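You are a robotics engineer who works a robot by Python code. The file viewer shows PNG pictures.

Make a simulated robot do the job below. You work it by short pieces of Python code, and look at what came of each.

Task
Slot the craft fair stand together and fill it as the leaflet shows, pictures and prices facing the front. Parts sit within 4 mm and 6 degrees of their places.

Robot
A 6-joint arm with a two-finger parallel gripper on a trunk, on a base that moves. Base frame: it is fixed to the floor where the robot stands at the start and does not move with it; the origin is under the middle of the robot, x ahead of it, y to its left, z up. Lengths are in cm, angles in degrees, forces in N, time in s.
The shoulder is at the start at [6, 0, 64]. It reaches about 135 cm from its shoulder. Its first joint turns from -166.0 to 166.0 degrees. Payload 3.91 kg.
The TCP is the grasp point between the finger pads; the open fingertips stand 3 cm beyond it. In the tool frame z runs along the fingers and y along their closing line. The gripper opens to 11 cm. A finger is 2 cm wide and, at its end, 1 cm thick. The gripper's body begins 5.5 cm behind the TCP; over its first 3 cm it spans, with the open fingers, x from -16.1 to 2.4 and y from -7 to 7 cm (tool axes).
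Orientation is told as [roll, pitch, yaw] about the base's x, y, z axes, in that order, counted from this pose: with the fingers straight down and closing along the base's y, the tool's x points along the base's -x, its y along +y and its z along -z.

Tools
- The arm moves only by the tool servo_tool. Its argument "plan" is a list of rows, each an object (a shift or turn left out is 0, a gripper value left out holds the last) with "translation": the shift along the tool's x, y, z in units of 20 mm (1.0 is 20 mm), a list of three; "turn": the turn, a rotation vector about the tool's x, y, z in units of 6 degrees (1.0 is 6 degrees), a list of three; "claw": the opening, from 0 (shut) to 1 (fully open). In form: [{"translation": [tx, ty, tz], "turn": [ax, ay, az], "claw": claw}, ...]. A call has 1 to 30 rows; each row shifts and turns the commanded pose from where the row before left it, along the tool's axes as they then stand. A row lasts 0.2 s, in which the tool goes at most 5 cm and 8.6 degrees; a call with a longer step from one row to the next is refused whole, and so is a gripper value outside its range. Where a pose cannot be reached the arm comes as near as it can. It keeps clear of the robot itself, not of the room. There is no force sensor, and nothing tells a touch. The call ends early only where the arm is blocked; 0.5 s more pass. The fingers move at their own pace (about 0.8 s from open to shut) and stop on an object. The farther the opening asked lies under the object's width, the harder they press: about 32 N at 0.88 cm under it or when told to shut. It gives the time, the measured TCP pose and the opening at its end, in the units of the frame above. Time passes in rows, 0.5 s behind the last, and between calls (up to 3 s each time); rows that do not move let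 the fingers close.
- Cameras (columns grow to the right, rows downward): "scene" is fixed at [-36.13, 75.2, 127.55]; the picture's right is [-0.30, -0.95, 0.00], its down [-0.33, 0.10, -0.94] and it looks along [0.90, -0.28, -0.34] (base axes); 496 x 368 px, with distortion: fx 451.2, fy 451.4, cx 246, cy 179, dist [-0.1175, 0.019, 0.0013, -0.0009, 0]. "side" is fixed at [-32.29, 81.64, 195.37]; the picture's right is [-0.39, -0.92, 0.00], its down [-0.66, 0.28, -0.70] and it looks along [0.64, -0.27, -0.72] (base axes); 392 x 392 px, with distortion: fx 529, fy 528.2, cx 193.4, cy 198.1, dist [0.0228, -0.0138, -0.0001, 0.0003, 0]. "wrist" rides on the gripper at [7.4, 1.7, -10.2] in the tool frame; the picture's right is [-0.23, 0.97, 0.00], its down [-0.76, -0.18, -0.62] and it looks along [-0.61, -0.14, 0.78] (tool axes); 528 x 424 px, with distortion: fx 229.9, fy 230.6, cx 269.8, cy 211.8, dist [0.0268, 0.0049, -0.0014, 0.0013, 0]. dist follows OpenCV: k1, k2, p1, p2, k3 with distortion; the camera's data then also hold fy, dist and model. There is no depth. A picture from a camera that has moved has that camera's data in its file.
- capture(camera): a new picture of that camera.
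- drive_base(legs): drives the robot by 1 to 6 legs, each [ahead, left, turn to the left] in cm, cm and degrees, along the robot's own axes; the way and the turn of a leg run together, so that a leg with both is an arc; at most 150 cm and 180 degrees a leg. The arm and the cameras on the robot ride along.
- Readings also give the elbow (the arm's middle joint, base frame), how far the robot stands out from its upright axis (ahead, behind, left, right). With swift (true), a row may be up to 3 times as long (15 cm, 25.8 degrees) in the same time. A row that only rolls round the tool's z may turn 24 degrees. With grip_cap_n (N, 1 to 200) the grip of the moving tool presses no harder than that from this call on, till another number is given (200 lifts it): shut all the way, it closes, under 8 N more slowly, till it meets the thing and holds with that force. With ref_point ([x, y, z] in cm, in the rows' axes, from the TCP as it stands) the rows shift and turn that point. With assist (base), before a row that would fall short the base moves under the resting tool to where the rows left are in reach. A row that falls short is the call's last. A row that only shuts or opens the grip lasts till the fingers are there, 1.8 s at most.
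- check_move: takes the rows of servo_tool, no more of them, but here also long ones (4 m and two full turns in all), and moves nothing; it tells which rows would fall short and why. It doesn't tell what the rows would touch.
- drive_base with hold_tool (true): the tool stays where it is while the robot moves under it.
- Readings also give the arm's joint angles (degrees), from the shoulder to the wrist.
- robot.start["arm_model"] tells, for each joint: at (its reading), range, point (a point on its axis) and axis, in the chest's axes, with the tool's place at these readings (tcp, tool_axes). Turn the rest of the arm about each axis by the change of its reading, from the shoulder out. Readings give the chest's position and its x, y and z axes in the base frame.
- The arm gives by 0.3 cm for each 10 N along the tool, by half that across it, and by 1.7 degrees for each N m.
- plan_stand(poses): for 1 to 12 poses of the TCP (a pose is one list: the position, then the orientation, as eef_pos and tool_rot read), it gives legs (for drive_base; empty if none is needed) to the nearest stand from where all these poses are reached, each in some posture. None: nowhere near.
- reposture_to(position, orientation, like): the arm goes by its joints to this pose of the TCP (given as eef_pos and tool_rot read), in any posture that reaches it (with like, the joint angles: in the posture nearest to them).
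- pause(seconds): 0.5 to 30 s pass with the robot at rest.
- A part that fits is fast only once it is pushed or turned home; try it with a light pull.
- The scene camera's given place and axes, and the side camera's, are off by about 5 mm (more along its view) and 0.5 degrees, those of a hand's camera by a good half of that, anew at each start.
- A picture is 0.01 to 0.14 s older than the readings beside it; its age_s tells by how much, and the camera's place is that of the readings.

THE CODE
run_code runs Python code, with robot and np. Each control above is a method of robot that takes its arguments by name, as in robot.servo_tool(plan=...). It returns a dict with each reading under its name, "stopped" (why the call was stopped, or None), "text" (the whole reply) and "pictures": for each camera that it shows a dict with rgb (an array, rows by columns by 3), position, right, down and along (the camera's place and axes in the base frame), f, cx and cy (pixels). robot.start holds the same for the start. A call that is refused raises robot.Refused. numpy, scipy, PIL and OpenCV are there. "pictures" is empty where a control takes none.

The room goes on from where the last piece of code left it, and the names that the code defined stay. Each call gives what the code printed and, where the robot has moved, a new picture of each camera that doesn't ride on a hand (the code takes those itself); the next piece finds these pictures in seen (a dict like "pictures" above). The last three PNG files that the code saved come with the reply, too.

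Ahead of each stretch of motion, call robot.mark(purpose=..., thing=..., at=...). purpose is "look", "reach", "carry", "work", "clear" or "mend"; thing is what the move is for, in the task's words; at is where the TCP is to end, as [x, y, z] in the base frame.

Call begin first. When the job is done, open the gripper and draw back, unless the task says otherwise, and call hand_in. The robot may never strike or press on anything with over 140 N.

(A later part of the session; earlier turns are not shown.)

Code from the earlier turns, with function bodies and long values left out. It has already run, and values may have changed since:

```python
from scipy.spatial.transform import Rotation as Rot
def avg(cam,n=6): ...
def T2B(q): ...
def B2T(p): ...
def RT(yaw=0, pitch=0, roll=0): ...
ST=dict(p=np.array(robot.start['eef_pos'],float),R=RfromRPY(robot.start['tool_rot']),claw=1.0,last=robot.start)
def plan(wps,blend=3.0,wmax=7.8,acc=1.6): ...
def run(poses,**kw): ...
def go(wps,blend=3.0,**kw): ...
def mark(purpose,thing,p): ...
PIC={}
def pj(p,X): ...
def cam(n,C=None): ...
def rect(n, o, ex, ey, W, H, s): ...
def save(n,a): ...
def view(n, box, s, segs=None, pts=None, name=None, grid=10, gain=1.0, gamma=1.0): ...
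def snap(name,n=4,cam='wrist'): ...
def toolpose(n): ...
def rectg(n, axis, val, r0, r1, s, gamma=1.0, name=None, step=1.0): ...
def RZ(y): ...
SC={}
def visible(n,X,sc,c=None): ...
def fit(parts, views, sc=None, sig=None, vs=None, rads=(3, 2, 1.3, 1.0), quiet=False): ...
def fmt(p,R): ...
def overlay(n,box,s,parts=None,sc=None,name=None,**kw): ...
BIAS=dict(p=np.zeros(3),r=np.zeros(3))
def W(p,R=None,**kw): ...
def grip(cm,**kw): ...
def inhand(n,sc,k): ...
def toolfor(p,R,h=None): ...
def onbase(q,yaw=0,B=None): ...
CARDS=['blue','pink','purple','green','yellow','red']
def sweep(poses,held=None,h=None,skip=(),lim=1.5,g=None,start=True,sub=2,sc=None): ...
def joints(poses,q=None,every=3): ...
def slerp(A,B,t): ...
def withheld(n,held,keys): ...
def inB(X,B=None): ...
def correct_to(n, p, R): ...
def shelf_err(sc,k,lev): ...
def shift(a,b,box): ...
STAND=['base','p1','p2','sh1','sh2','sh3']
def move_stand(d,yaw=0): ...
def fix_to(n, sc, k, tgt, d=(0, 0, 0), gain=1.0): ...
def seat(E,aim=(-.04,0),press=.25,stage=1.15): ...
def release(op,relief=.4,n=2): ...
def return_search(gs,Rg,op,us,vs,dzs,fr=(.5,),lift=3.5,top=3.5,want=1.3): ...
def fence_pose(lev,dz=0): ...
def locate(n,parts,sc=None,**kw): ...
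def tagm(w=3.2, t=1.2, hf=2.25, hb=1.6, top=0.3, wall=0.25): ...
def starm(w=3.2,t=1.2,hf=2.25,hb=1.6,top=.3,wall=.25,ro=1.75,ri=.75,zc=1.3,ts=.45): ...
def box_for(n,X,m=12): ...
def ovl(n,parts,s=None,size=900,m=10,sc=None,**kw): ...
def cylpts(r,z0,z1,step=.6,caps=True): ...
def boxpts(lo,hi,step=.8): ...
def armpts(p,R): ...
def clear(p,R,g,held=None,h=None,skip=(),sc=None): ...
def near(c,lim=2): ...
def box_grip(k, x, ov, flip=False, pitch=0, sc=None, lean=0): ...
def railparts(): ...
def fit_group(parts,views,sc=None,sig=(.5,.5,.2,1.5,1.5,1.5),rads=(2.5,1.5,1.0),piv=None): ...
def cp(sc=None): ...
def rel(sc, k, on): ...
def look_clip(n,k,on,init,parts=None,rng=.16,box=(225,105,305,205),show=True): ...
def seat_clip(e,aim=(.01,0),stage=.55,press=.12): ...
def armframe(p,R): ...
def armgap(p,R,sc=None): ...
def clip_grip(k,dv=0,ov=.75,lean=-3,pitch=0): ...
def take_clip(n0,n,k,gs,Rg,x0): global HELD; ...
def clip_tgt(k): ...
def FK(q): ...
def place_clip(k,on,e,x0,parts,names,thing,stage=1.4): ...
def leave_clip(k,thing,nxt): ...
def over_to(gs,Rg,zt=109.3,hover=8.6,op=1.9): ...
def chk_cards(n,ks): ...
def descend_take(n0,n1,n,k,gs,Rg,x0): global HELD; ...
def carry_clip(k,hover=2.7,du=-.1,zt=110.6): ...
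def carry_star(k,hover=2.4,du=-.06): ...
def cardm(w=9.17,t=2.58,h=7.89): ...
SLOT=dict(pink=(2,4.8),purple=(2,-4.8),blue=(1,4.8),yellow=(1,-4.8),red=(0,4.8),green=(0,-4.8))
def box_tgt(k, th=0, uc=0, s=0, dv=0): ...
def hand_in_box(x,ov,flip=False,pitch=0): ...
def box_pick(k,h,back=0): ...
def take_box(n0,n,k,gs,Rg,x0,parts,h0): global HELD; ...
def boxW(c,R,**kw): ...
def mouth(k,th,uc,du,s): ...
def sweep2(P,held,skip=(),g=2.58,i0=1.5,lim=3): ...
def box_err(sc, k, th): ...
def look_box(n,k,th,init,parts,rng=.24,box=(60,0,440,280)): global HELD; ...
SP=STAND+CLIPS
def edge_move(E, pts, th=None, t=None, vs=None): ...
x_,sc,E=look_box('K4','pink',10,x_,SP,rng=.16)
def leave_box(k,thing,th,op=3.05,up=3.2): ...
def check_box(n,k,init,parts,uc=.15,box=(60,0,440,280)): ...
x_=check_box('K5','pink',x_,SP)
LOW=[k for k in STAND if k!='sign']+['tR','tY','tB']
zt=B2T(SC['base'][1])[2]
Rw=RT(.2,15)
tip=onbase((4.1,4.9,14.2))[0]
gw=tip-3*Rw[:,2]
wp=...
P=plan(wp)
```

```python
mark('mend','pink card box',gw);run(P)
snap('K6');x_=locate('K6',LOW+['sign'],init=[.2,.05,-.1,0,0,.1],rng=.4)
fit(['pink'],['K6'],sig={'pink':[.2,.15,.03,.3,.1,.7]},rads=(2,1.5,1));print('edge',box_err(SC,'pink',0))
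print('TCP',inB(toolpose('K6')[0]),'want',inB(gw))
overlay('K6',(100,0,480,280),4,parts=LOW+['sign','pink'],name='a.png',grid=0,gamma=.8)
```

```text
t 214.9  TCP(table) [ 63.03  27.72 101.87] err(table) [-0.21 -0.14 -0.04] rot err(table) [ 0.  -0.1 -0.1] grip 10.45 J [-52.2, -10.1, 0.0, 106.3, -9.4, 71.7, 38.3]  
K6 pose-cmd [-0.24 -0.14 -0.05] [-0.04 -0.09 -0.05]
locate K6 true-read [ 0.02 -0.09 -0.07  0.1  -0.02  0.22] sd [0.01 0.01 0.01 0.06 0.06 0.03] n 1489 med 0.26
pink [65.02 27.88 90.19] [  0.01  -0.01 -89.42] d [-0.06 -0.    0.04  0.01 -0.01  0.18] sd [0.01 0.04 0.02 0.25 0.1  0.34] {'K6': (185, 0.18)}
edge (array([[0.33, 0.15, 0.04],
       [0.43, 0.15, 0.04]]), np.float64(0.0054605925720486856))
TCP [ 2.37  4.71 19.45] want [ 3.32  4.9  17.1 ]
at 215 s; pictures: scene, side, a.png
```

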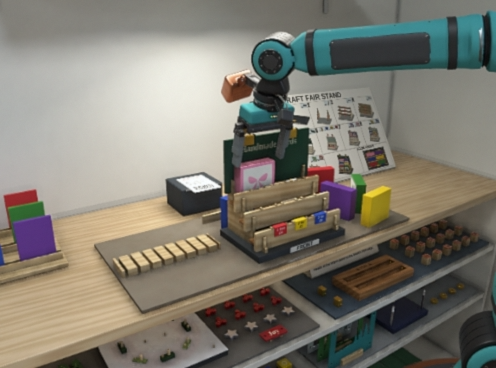

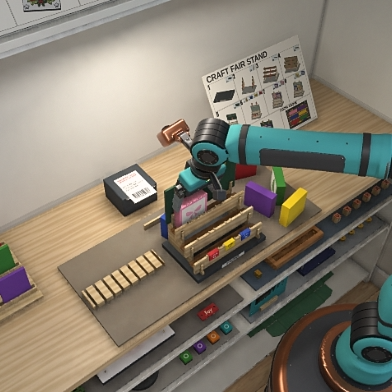

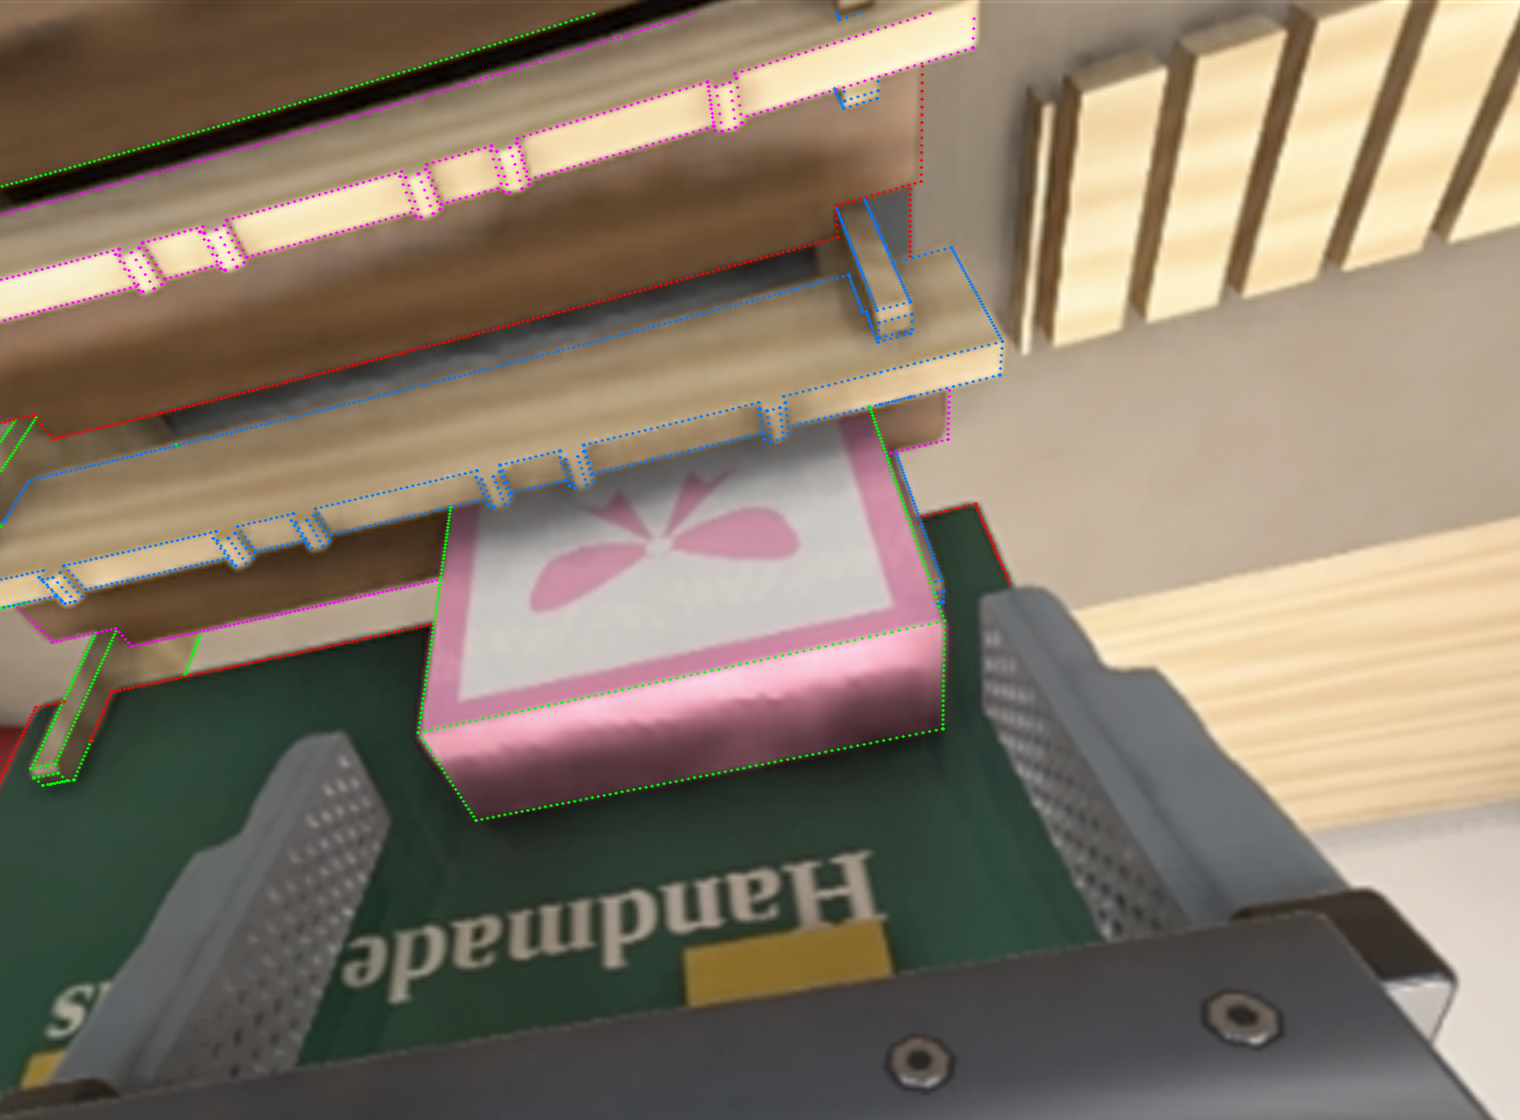

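```python
p,R=correct_to('K6',gw+T2B([0,.03,0]),Rw)
go([dict(p=p,R=R,v=1.2)]);grip(8.6)
snap('K7');x_=locate('K7',LOW+['sign'],init=x_,rng=.16)
fit(['pink'],['K7'],sig={'pink':[.2,.15,.03,.3,.1,.7]},rads=(2,1.5,1));E,t=box_err(SC,'pink',0);print('edge',E,t);HELD=inhand('K7',SC,'pink')
if abs(ST['last']['grip_width']-9.1)<.3:
    edge_move(E,[(E.mean(0)[0]-.1,E.mean(0)[1],.3),(0,0,.3),(0,0,.1)],vs=[.4,.4,.3])
    x_,sc,E=look_box('K8','pink',0,x_,LOW+['sign'],rng=.16,box=(100,0,480,280))
```

```text
t 216.3  TCP(table) [63.94 28.07 99.45] err(table) [-0.25  0.   -0.11] rot err(table) [-0.04 -0.21 -0.05] grip 10.45 J [-51.9, -9.0, 0.0, 107.9, -9.5, 69.1, 38.5]  
t 217.3  TCP(table) [64.   27.92 99.47] err(table) [-0.19 -0.15 -0.09] rot err(table) [-0.04  0.09  0.15] grip 9.15 J [-51.8, -9.0, 0.0, 107.8, -9.3, 69.3, 38.3]  
K7 pose-cmd [-0.22 -0.14 -0.02] [-0.02  0.07  0.11]
locate K7 true-read [-0.05  0.01 -0.15  0.09  0.01  0.16] sd [0.01 0.01 0.01 0.05 0.06 0.02] n 1351 med 0.26
pink [64.99 27.9  90.2 ] [  0.02   0.01 -89.5 ] d [-0.02 -0.03  0.01  0.01  0.02 -0.07] sd [0.01 0.04 0.02 0.24 0.1  0.34] {'K7': (165, 0.2)}
edge [[0.3  0.17 0.05]
 [0.39 0.17 0.05]] 0.018879137834147845
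in hand pink [ 1.32 -0.05  9.16] [-14.8    0.04 -89.8 ]
t 218.0  TCP(table) [63.57 27.66 99.52] err(table) [-0.28 -0.24 -0.09] rot err(table) [-0.04  0.09  0.15] grip 9.15 J [-51.8, -9.4, 0.0, 108.1, -9.4, 69.4, 38.3]  
asked -0.05 got -0.05
K8 pose-cmd [-0.21 -0.25 -0.1 ] [-0.03  0.1   0.12]
locate K8 true-read [ 0.03  0.02 -0.04  0.1  -0.07  0.14] sd [0.01 0.01 0.01 0.06 0.06 0.02] n 1440 med 0.31
in hand pink [ 1.32 -0.03  9.14] [-14.77   0.19 -89.83]
front bottom edge (left,right) [ 0.05 -0.09  0.15] [ 0.14 -0.09  0.13] lean 0.1
part-sh1 0.11, part-sign 0.26, part-p2 0.39, part-fA 0.45, tip-sign 0.94
at 218 s; pictures: scene, side, a.png, b.png
```

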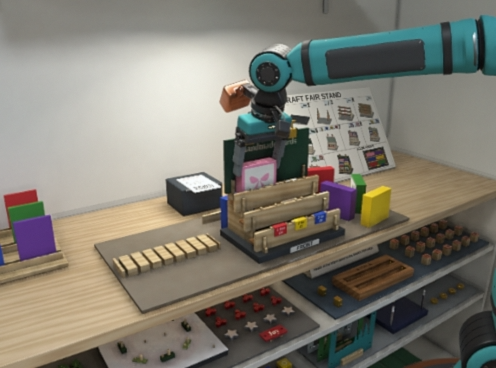

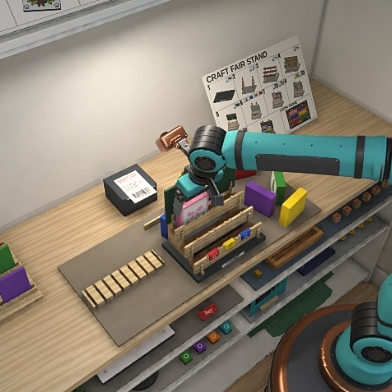

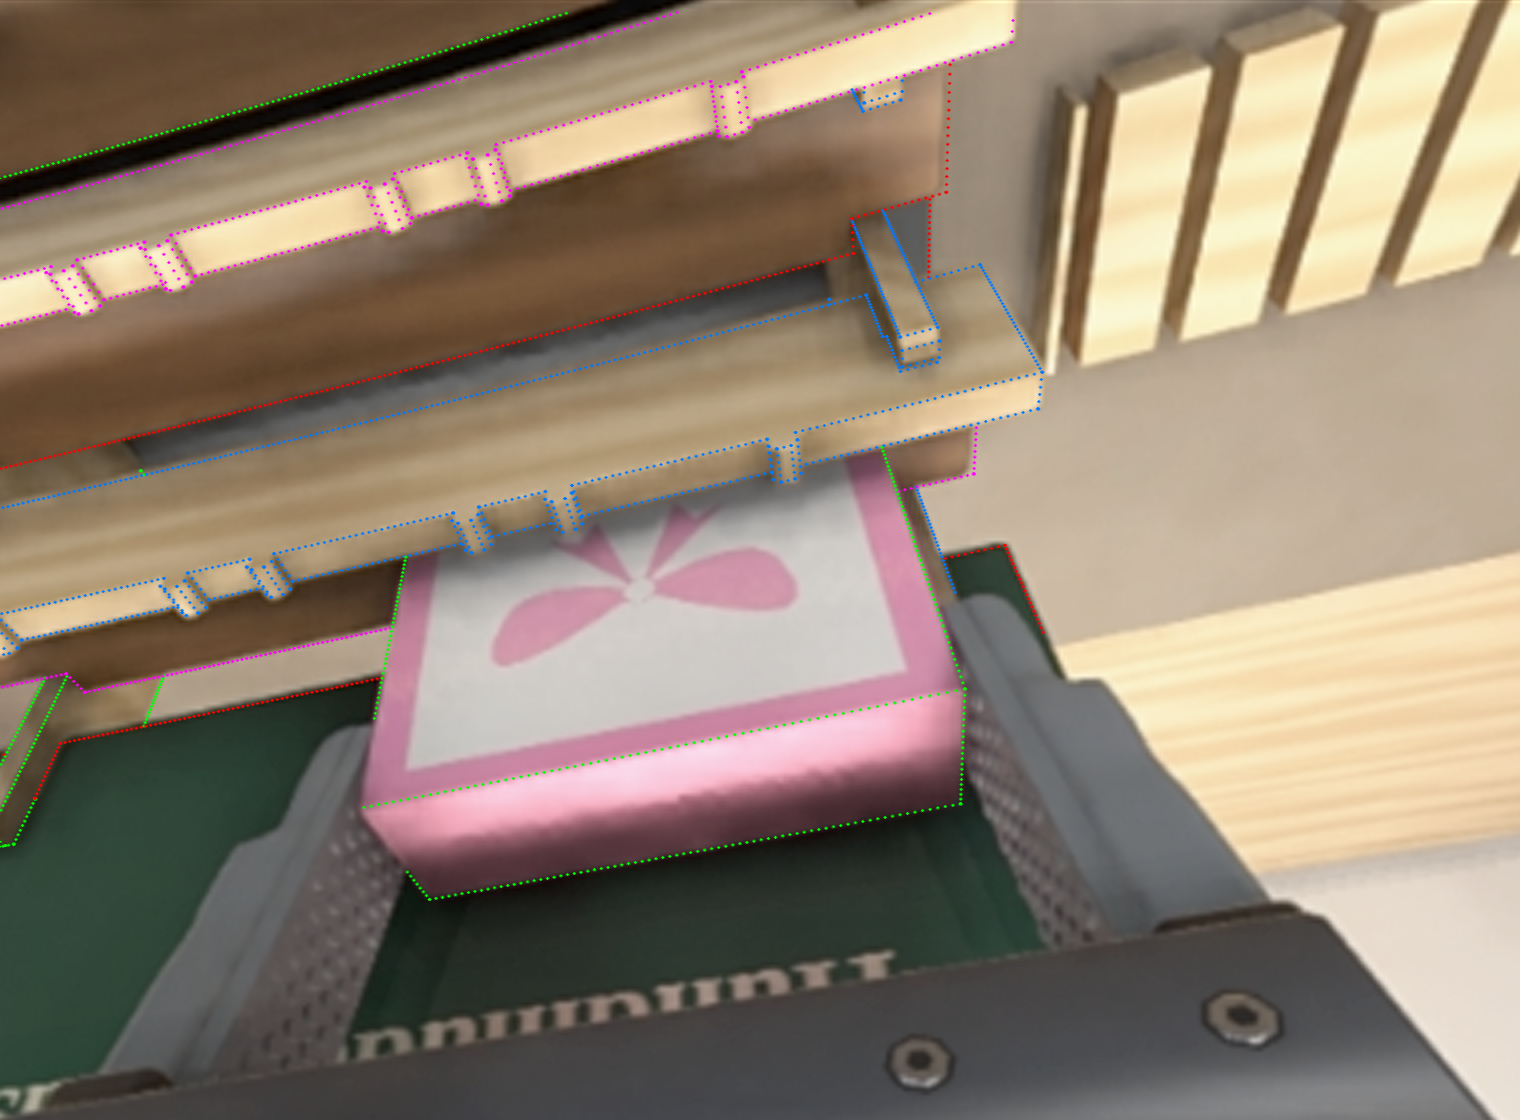

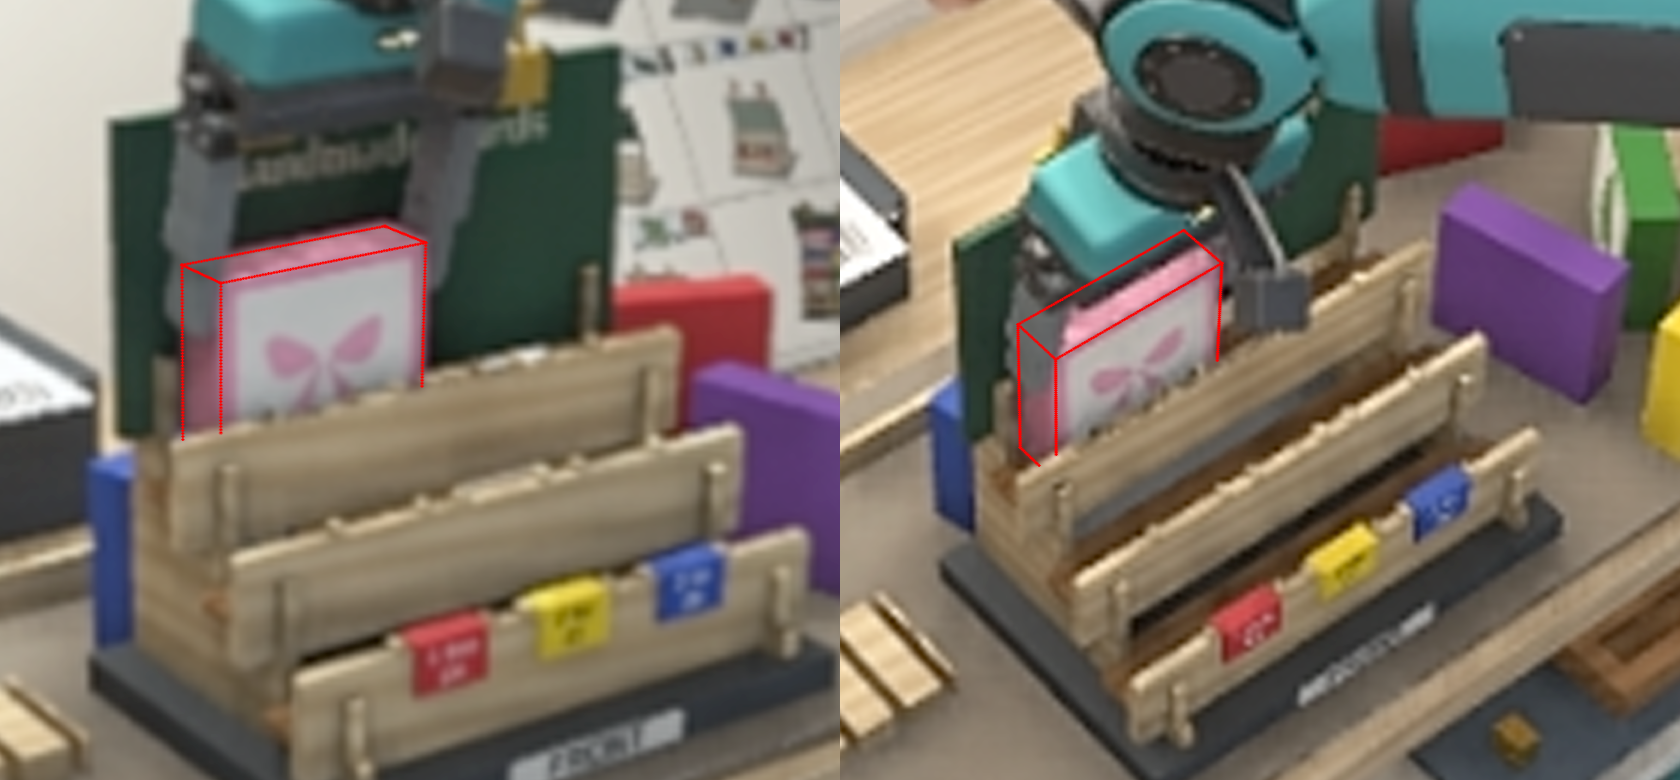

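```python
edge_move(E,[(.02,.03,-.02)],vs=[.3])
mark('clear','pink card box',ST['p']-3*Rw[:,2])
run([(ST['p'],ST['R'],10.3/11)]*3)
snap('K9');x_=locate('K9',LOW+['sign'],init=x_,rng=.16);SC['pink'][1:]=box_tgt('pink',0,.05)
fit(['pink'],['K9'],sig={'pink':[.2,.15,.03,.3,.1,.7]},rads=(2,1.5,1));print('edge',box_err(SC,'pink',0))
SC['purple'][1:]=T2B([62.7,3.85,80.72]),RZ(13.5)
for x,pt in [(-3.3,0),(-3.3,5),(-3.3,8)]:
    h=hand_in_box(x,1.0,0,pt);p,R=box_pick('purple',h);print(x,pt,B2T(p),near(clear(p,R,3.8,skip=('purple',)),2.5))
    for th,uc in [(7.5,.02),(8,.05)]:
        p,R=toolfor(*box_tgt('purple',th,uc,.02),h);print('     place',th,near(clear(p,R,2.58,'purple',h,skip=('sh1',)),2))
```

```text
t 218.8  TCP(table) [63.63 27.79 99.45] err(table) [-0.14 -0.23 -0.01] rot err(table) [-0.04 -0.01  0.05] grip 9.15 J [-52.0, -9.4, 0.0, 108.2, -9.5, 69.3, 38.6]  
asked 0.16 got 0.07
t 219.7  TCP(table) [63.62 27.83 99.42] err(table) [-0.16 -0.19 -0.04] rot err(table) [-0.14  0.09  0.02] grip 10.31 J [-52.0, -9.4, 0.0, 108.2, -9.5, 69.4, 38.6]  
K9 pose-cmd [-0.19 -0.16 -0.  ] [-0.11  0.07  0.06]
locate K9 true-read [-0.05 -0.02 -0.11  0.12 -0.04  0.18] sd [0.01 0.01 0.01 0.06 0.06 0.03] n 1423 med 0.28
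pink [64.63 27.74 90.2 ] [  0.03  -0.02 -89.86] d [-0.03 -0.07  0.05  0.03 -0.02  0.2 ] sd [0.01 0.04 0.02 0.24 0.1  0.33] {'K9': (177, 0.19)}
edge (array([[-0.03,  0.02,  0.04],
       [-0.  ,  0.02,  0.05]]), np.float64(0.03135200393119797))
-3.3 0 [59.49  3.08 90.61] tip-green 0.84, fing-green 1.85
     place 7.5 part-fA 0.09, fing-sign 0.31, part-p1 0.32, tip-sign 0.35, part-pink 0.47, body-starR 0.55, part-sign 0.56, tip-pink 0.75, fing-starR 1.50
     place 8 part-fA 0.09, part-p1 0.32, fing-sign 0.37, tip-sign 0.38, part-pink 0.47, part-sign 0.55, body-starR 0.56, tip-pink 0.75, fing-starR 1.55
-3.3 5 [59.24  3.02 90.6 ] tip-green 0.83, fing-green 1.88
     place 7.5 part-fA 0.09, fing-sign 0.30, part-p1 0.32, tip-sign 0.34, part-pink 0.47, part-sign 0.56, tip-pink 0.69, body-starR 1.32, cam-starL 1.83, fing-pink 2.00
     place 8 part-fA 0.09, part-p1 0.32, fing-sign 0.36, tip-sign 0.37, part-pink 0.47, part-sign 0.55, tip-pink 0.69, body-starR 1.33, cam-starL 1.90
-3.3 8 [59.09  2.98 90.58] tip-green 0.83, fing-green 1.90
     place 7.5 part-fA 0.09, fing-sign 0.29, part-p1 0.32, tip-sign 0.33, part-pink 0.47, part-sign 0.56, tip-pink 0.64, cam-starL 1.51, body-starR 1.78, fing-pink 1.90, body-sign 1.97
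     place 8 part-fA 0.09, part-p1 0.32, fing-sign 0.35, tip-sign 0.36, part-pink 0.47, part-sign 0.55, tip-pink 0.65, cam-starL 1.58, body-starR 1.79, fing-pink 1.91
at 220 s; pictures: scene, side
```

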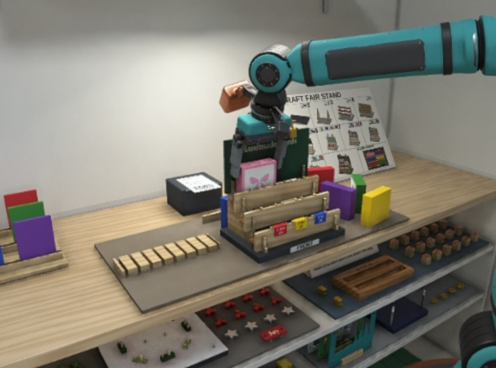

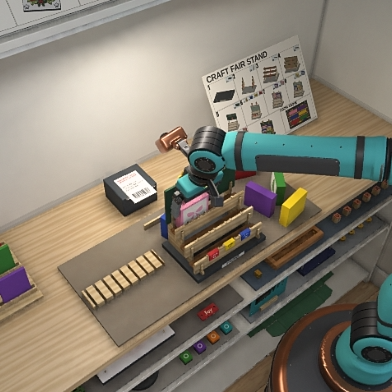

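```python
SC['pink'][1]=SC['pink'][1]-[0,0,.04]
BIAS['p']=T2B([-.15,-.1,-.1]); BIAS['r']=T2B(np.radians([0,0,.15]))
HG=hand_in_box(-3.3,1.0,0,5);gs,Rg=box_pick('purple',HG)
p0=ST['p'].copy();b=B2T(gs)
wp=[dict(p=p0-1.8*Rw[:,2],v=2,b=0),dict(p=p0-4*Rw[:,2],v=3,b=1.5),W(T2B([b[0],b[1]+2,103]),slerp(Rw,Rg,.8),b=6,claw=3.6/11),W(gs+[0,0,5.5],Rg,b=1),W(gs+[0,0,2.2],v=2)]
P=plan(wp);b=sweep(P,lim=3,sub=3);joints(P)
if min([9]+[v[0] for k,v in b.items() if 3<v[1]<len(P)-2])>1.5:
    mark('reach','purple card box',gs);run(P)
    snap('K10');x_=locate('K10',['base','p1','fA','fB','fC','sh1','sh2','sh3','purple'],init=[0,0,-.1,0,0,.1],rng=.4)
    fit(['purple','green','red'],['K10'],sig={k:[.2,.2,.02,.1,.1,1] for k in CARDS},rads=(2.5,1.5,1))
    gs,Rg=box_pick('purple',HG);print('TCP true',B2T(toolpose('K10')[0]),'want',B2T(gs))
    overlay('K10',(60,0,480,280),3.6,parts=['purple','green','red','base','p1','fA','fB','fC'],name='a.png',grid=0,gamma=.8)
```

```text
12 rows; nearest: tip-pink 0.40@0.333333, tip-sign 1.12@0.333333, tip-purple 1.22@12, fing-pink 1.51@0.333333, tip-green 1.54@12, fing-sign 1.85@0.333333, body-starL 2.07@0.333333, tip-starR 2.41@3, tip-p2 2.47@0.333333, tip-starL 2.53@2.66667, over-sign 2.59@9.66667, body-sign 2.61@0.333333, fing-starR 2.72@2.66667, fing-starL 2.93@2.66667
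J min [-52. -19.   0. 105. -10.  69.  -7.] max [-22.  -9.   0. 122.   1.  80.  39.] step [5. 2. 0. 3. 2. 2. 7.] end [-22. -19.   0. 122.   1.  72.  -7.]
t 223.5  TCP(table) [58.97  2.86 92.93] err(table) [-0.41 -0.26  0.03] rot err(table) [ 0.12 -0.07 -0.04] grip 3.64 J [-21.7, -19.1, 0.0, 122.4, 0.7, 71.5, -7.4]  
K10 pose-cmd [-0.38 -0.21  0.04] [ 0.08 -0.1  -0.11]
locate K10 true-read [ 0.11 -0.03  0.05 -0.13 -0.14  0.14] sd [0.02 0.01 0.02 0.08 0.07 0.05] n 1228 med 0.42
purple [62.66  3.87 80.72] [-0.02  0.01 14.45] d [-0.03  0.03  0.   -0.02  0.01  0.95] sd [0.02 0.02 0.02 0.1  0.09 0.21] {'K10': (250, 0.25)}
green [63.66 -4.53 80.72] [  0.06   0.06 143.41] d [-0.32 -0.03  0.    0.01  0.05  2.12] sd [0.02 0.01 0.02 0.09 0.09 0.18] {'K10': (274, 0.23)}
red [76.63 -1.74 80.71] [-0.07  0.01 71.64] d [-0.12 -0.14  0.    0.   -0.   -0.15] sd [0.05 0.06 0.02 0.1  0.1  0.9 ] {'K10': (27, 0.08)}
TCP true [59.12  2.88 92.99] want [59.22  2.98 90.6 ]
at 224 s; pictures: scene, side, a.png
```

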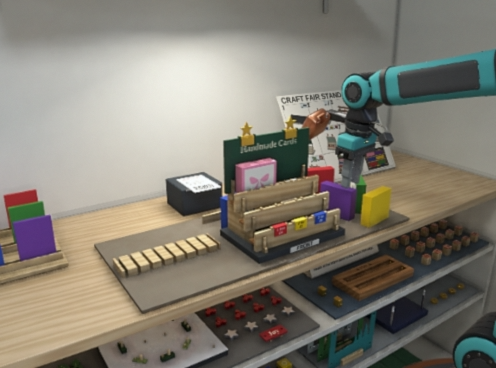

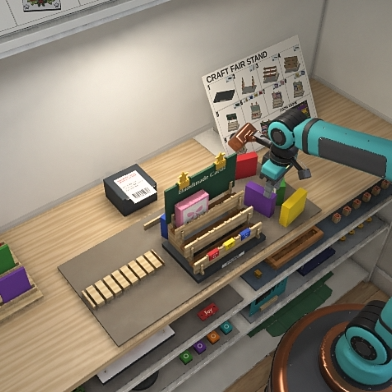

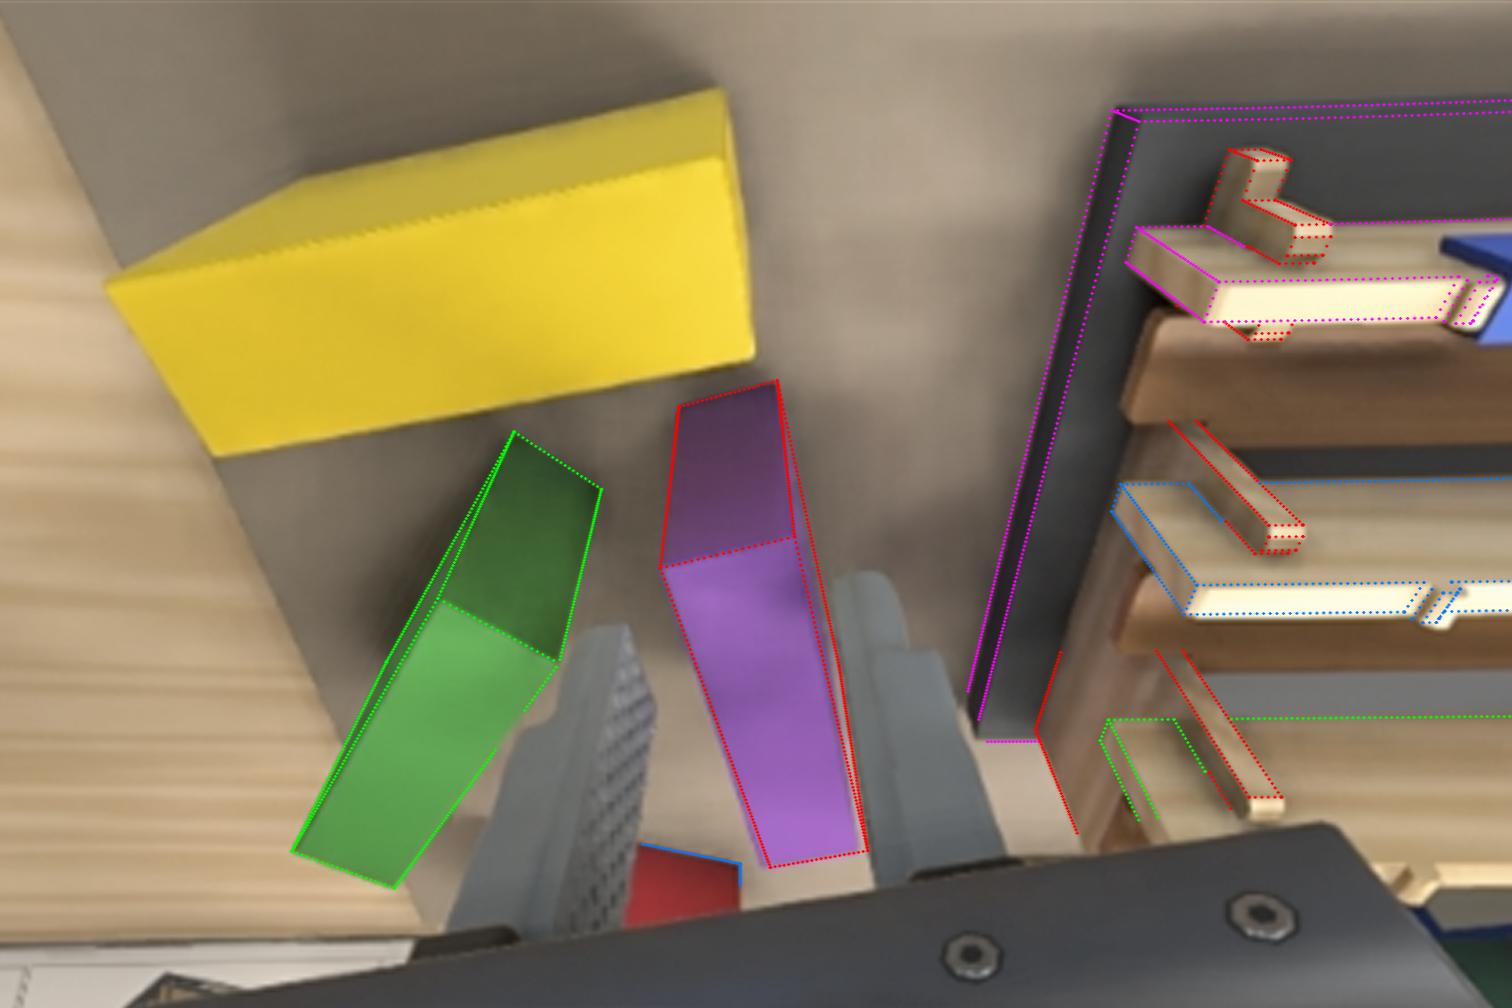

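```python
SC['purple'][1:]=T2B([62.67,3.8,80.72]),RZ(13.3)
fit(['purple','yellow'],['K10'],sig={k:[.1,.1,.02,.1,.1,.5] for k in CARDS},rads=(1.2,1))
gs,Rg=box_pick('purple',HG)
x_=take_box('K10','K11','purple',gs,Rg,x_,['base','p1','fA','fB','fC','green','yellow'],HG)
```

```text
purple [62.69  3.75 80.72] [-0.03  0.02 13.07] d [ 0.   -0.05  0.   -0.03  0.02 -0.23] sd [0.02 0.02 0.02 0.09 0.09 0.2 ] {'K10': (289, 0.21)}
yellow [54.41 -1.52 80.75] [  0.19   0.05 100.31] d [-0.09  0.02  0.   -0.07  0.01  0.53] sd [0.01 0.01 0.02 0.08 0.09 0.12] {'K10': (286, 0.24)}
t 224.5  TCP(table) [59.09  3.1  90.54] err(table) [-0.38 -0.14  0.03] rot err(table) [ 0.07 -0.24  0.27] grip 3.64 J [-21.9, -18.5, 0.0, 124.5, 0.7, 69.0, -7.2]  
went 2.39 of 2.39
t 225.6  TCP(table) [59.07  3.08 90.53] err(table) [-0.4  -0.16  0.02] rot err(table) [ 0.05 -0.14  0.17] grip 2.53 J [-21.9, -18.4, 0.0, 124.4, 0.7, 69.1, -7.2]  
K11 pose-cmd [-0.37 -0.15  0.02] [ 0.06 -0.13  0.12]
locate K11 true-read [ 0.2  -0.08  0.1  -0.12 -0.05  0.19] sd [0.01 0.01 0.01 0.05 0.06 0.03] n 1211 med 0.27
purple [62.68  3.75 80.71] [-0.06  0.13 13.31] d [-0.09 -0.01 -0.03 -0.04  0.04 -0.03] sd [0.05 0.03 0.11 0.22 0.47 0.24] {'K11': (135, 0.3)}
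in hand purple [-2.6  -0.06 10.18] [-0.05  5.04 -0.03]
planned [-2.69  0.   10.15]
at 226 s; pictures: scene, side, a.png
```

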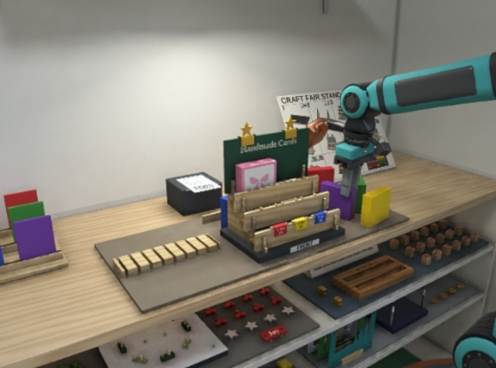

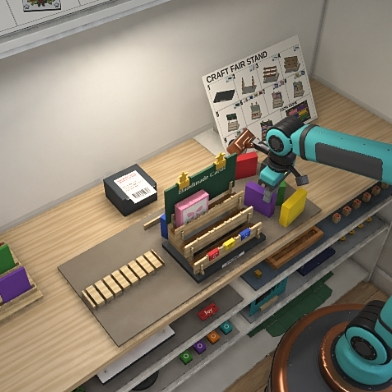

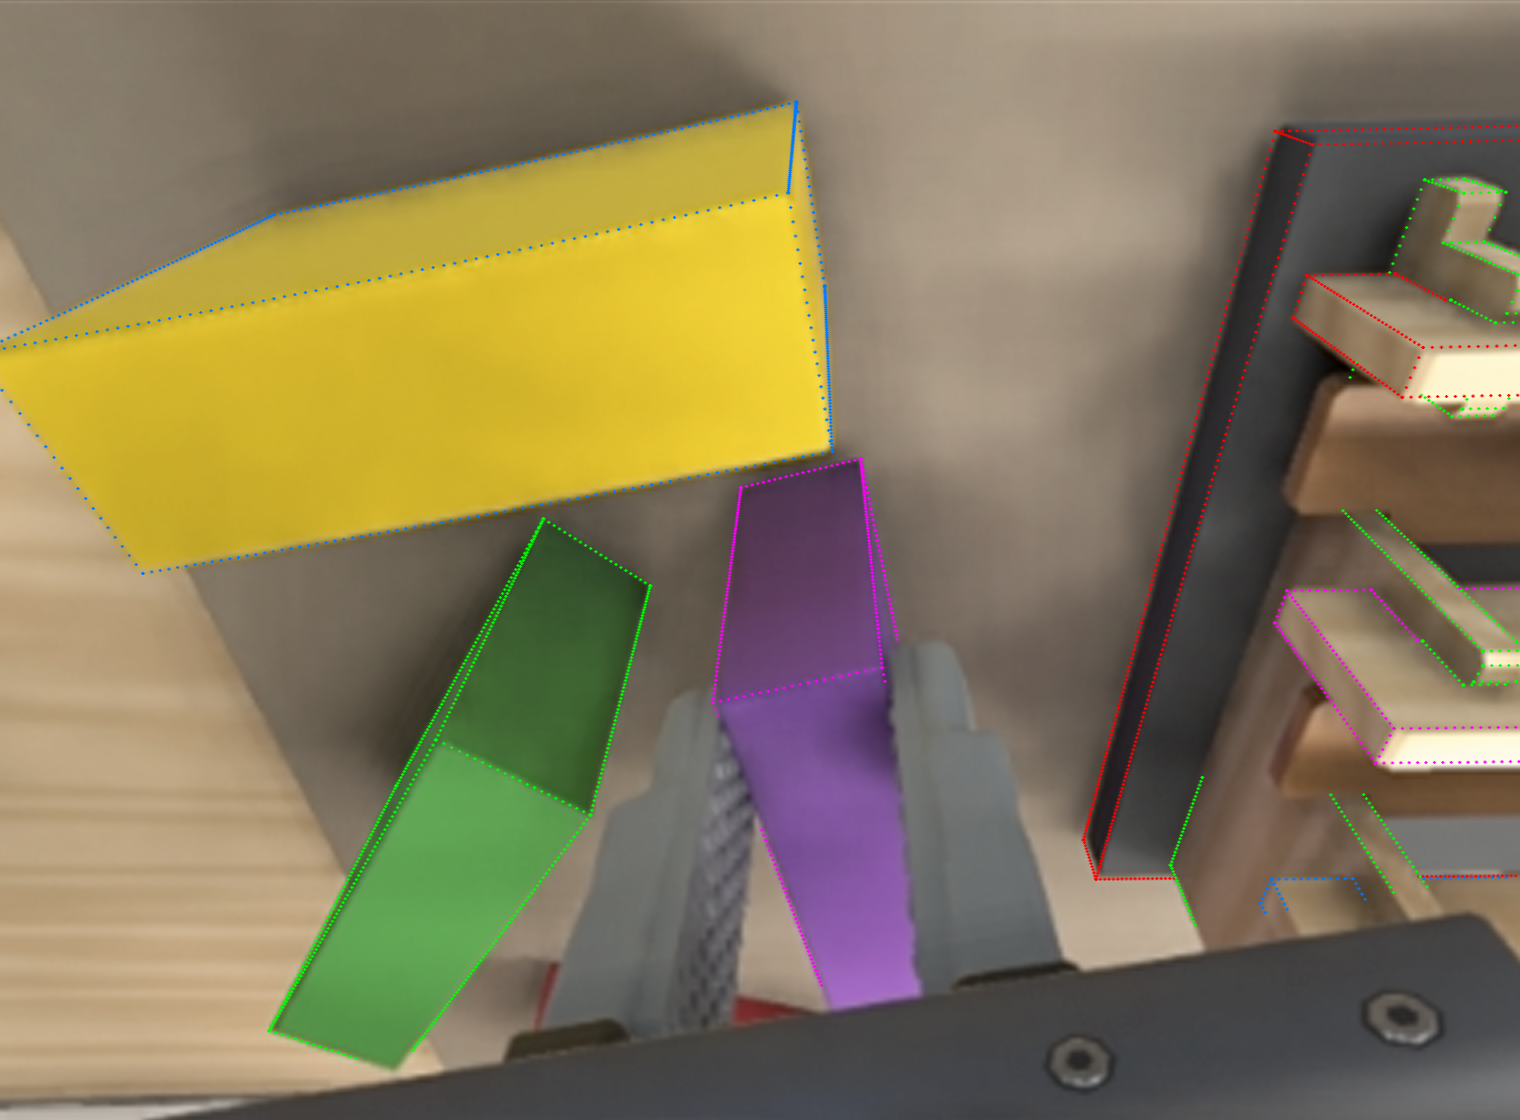

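```python
HELD=(HELD[0],HG[1])
BIAS['p']=T2B([.03,-.12,-.08]); BIAS['r']=T2B(np.radians([.1,.3,.15]))
TH=7.8;UC=.03
pm,Rm_=mouth('purple',TH,UC,.36,3.35);m=B2T(pm);print(m)
g0=ST['p'].copy();t0=B2T(g0);Rt=toolfor(pm,Rm_)[1];tm=B2T(toolfor(pm,Rm_)[0]);print(t0,tm)
wp=[dict(p=g0+T2B([0,0,2]),v=2,b=.5),dict(p=g0+T2B([0,.3,9.5]),R=slerp(ST['R'],Rt,.03),b=2),dict(p=T2B([59.5,10,106]),R=slerp(ST['R'],Rt,.55),b=5),boxW([m[0]-1.6,m[1]-1.3,m[2]+3.6],Rm_,b=2.),W(*toolfor(*mouth('purple',TH,UC,.3,4.8)),v=1.5,b=.5),W(*toolfor(pm,Rm_),v=.9)]
P=plan(wp);b=sweep2(P,'purple');joints(P)
for q,R,c in P: print(B2T(q+R@HELD[0]),near(clear(q+BIAS['p'],R,2.58,'purple'),1.8))
```

```text
[64.56 18.12 93.64]
[59.47  3.24 90.51] [ 63.27  21.59 103.47]
19 rows; nearest: part-p1 0.30@17.3333, fing-sign 0.40@18, tip-sign 0.41@18, part-sign 0.45@18, part-pink 0.49@18, part-fA 0.57@18, part-starR 1.34@18, tip-starR 1.59@15.3333, fing-starR 2.03@15.6667, tip-pink 2.52@18, part-green 2.87@0.333333
J min [-46. -19.   0. 102.  -9.  69.  -7.] max [-22. -10.   0. 124.   1.  85. 122.] step [ 2.  1.  0.  4.  1.  4. 10.] end [-46. -10.   0. 104.  -9.  82. 122.]
[62.82  3.98 82.05] part-table 1.23
[62.84  4.02 84.67] 
[62.88  4.11 88.54] 
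[63.01  4.61 90.76] 
[63.09  5.13 91.74] 
[63.12  5.64 92.59] 
[63.11  6.15 93.45] 
[63.06  6.7  94.26] 
[63.    7.37 94.99] 
[62.95  8.16 95.62] 
[62.92  9.12 96.14] 
[62.92 10.26 96.51] 
[62.96 11.63 96.73] part-sign 1.54
[63.   13.07 96.91] part-sign 1.27
[63.   14.55 97.08] part-sign 1.33
[62.99 16.   97.23] part-sign 1.72
[63.42 17.33 96.61] part-pink 1.39, tip-sign 1.58, tip-starR 1.61, part-sign 1.62
[64.1  18.01 95.51] part-pink 0.70, tip-sign 0.88, part-sign 0.93, part-p1 0.99, tip-starR 1.74, part-starR 1.80
[64.43 18.22 94.54] part-p1 0.30, part-pink 0.49, tip-sign 0.55, part-sign 0.60, fing-sign 0.87, part-fA 1.24, part-starR 1.47
[64.57 18.22 93.74] part-p1 0.30, fing-sign 0.40, tip-sign 0.41, part-sign 0.45, part-pink 0.49, part-fA 0.57, part-starR 1.34
at 226 s; pictures: none, as the robot has not moved
```

```python
wp[2]=dict(p=T2B([58.3,9.5,106]),R=slerp(ST['R'],Rt,.58),b=5)
wp[-1]['p']=wp[-1]['p']+T2B([-.08,0,0])
P=plan(wp);b=sweep2(P[:-4],'purple')
if min(v[0] for v in b.values())>1.5:
    mark('carry','purple card box',toolfor(*box_tgt('purple',TH,UC))[0]);run(P)
    x_,sc,E=look_box('K12','purple',TH,[.25,0,-.08,0,0,.1],LOW+['pink','sign'],rng=.32)
```

```text
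15 rows; nearest: part-sign 1.73@13.3333, tip-starR 2.04@14, tip-sign 2.36@14, fing-starR 2.69@13.6667, part-pink 2.75@14, part-green 2.87@0.333333, part-p1 2.88@13
t 230.7  TCP(table) [ 63.04  21.47 103.5 ] err(table) [-0.12 -0.24 -0.05] rot err(table) [0.06 0.43 0.18] grip 2.53 J [-46.2, -10.3, 0.0, 104.4, -8.5, 81.9, 121.8]  
K12 pose-cmd [-0.14 -0.23 -0.01] [0.05 0.42 0.18]
locate K12 true-read [ 0.29  0.01 -0.02  0.07 -0.09  0.03] sd [0.01 0.01 0.02 0.04 0.05 0.04] n 1209 med 0.27
in hand purple [-2.59 -0.06 10.2 ] [-0.14  4.84 -0.02]
front bottom edge (left,right) [-0.04 -0.1   3.34] [-0.04 -0.1   3.36] lean 7.6
part-p1 0.22, fing-sign 0.37, tip-sign 0.39, part-sign 0.47, part-pink 0.57, part-fA 0.57
at 231 s; pictures: scene, side, a.png, b.png
```

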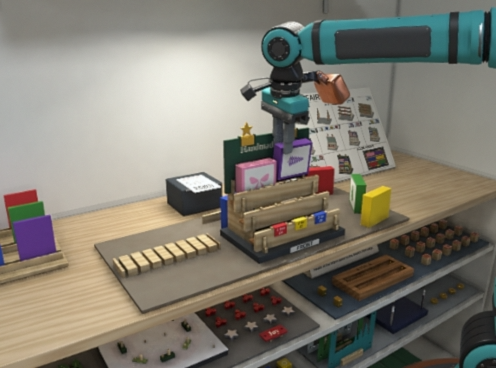

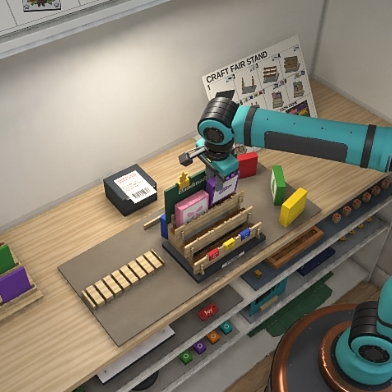

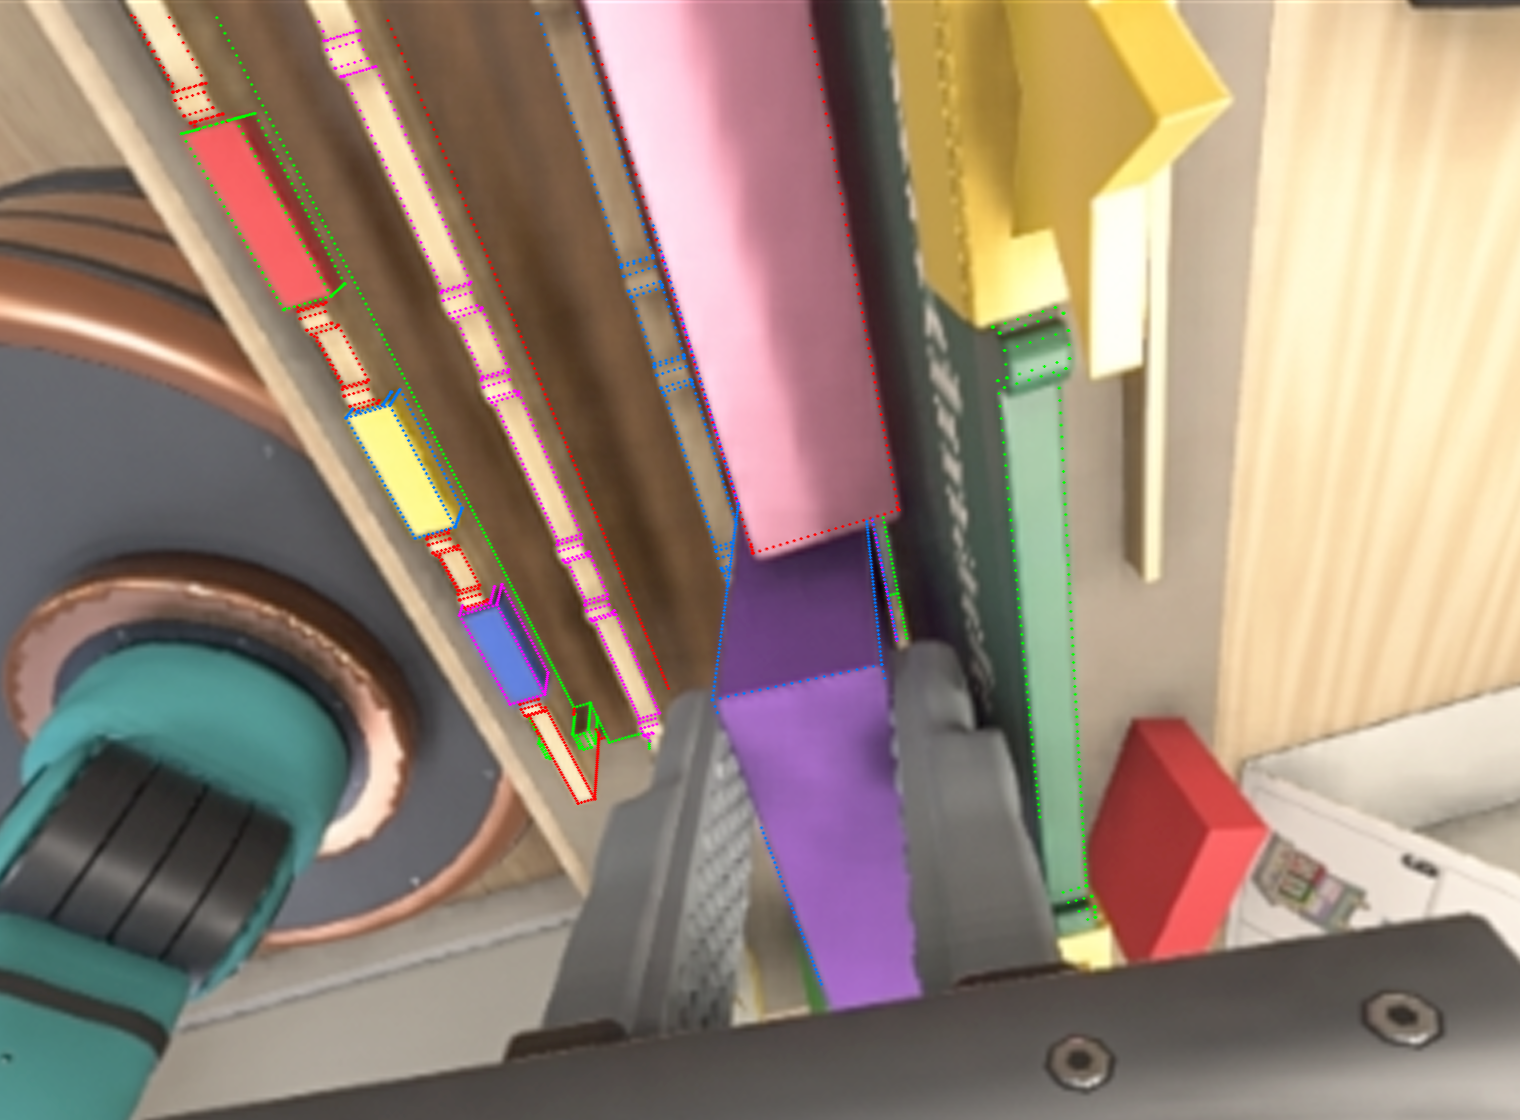

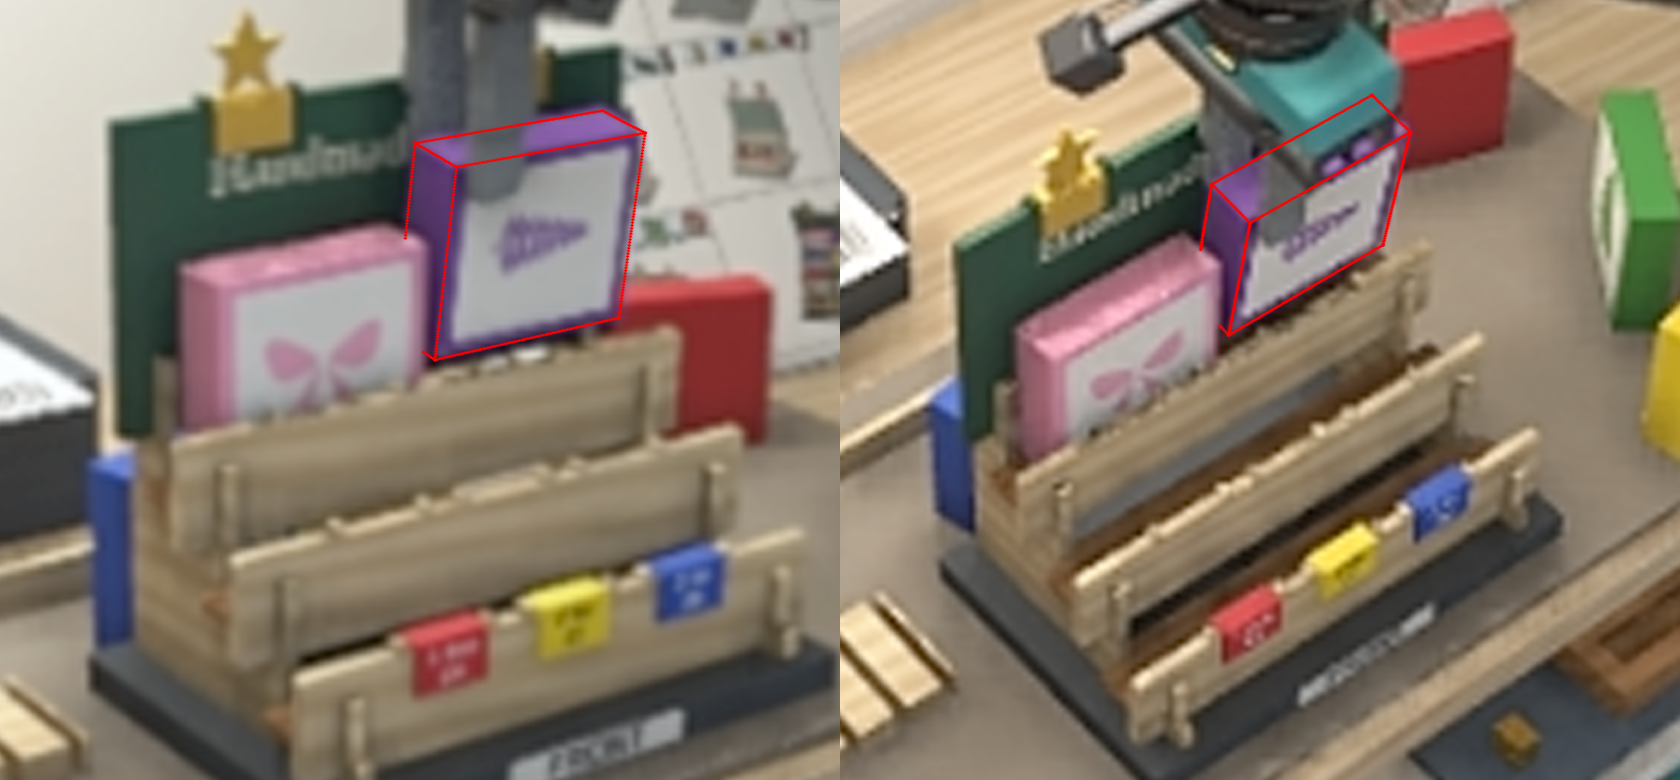

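```python
PIC['S_']=avg('scene',8)
ims=[view('S_',(270,135,320,185),14,grid=0)]
o=np.array([82.5,-2,80.4]);ex=np.array([0,-1.,0]);ey=np.array([-15.1,0,-25.7]);ey/=np.linalg.norm(ey);top=o-ey*29.8
best=[]
for n in PIC:
    c=cam(n)
    X=T2B(top+ex*26+ey*12)
    if (X-c['position'])@c['along']<3: continue
    q=pj(c,X[None])[0];h,w=c['rgb'].shape[:2]
    if 10<q[0]<w-10 and 10<q[1]<h-10 and (c['f']>300 or visible(n,X[None],{})[0]): best.append((c['f']/np.linalg.norm(X-c['position']),n))
print(sorted(best)[::-1][:8])
save('a.png',ims[0])
save('b.png',np.vstack([rect(n,top+ex*10+ey*10,ex,ey,32,20,45) for s,n in sorted(best)[::-1][:2]]))
```

```text
[(np.float64(11.510076781679972), 'F2'), (np.float64(11.06452381512743), 'F1'), (np.float64(3.253938323377315), 'K6'), (np.float64(2.9022836073921794), 'Sl'), (np.float64(2.9022836073921794), 'S_'), (np.float64(2.9022836073921794), 'S5'), (np.float64(2.9022836073921794), 'S4'), (np.float64(2.9022836073921794), 'S3')]
at 231 s; pictures: a.png, b.png
```

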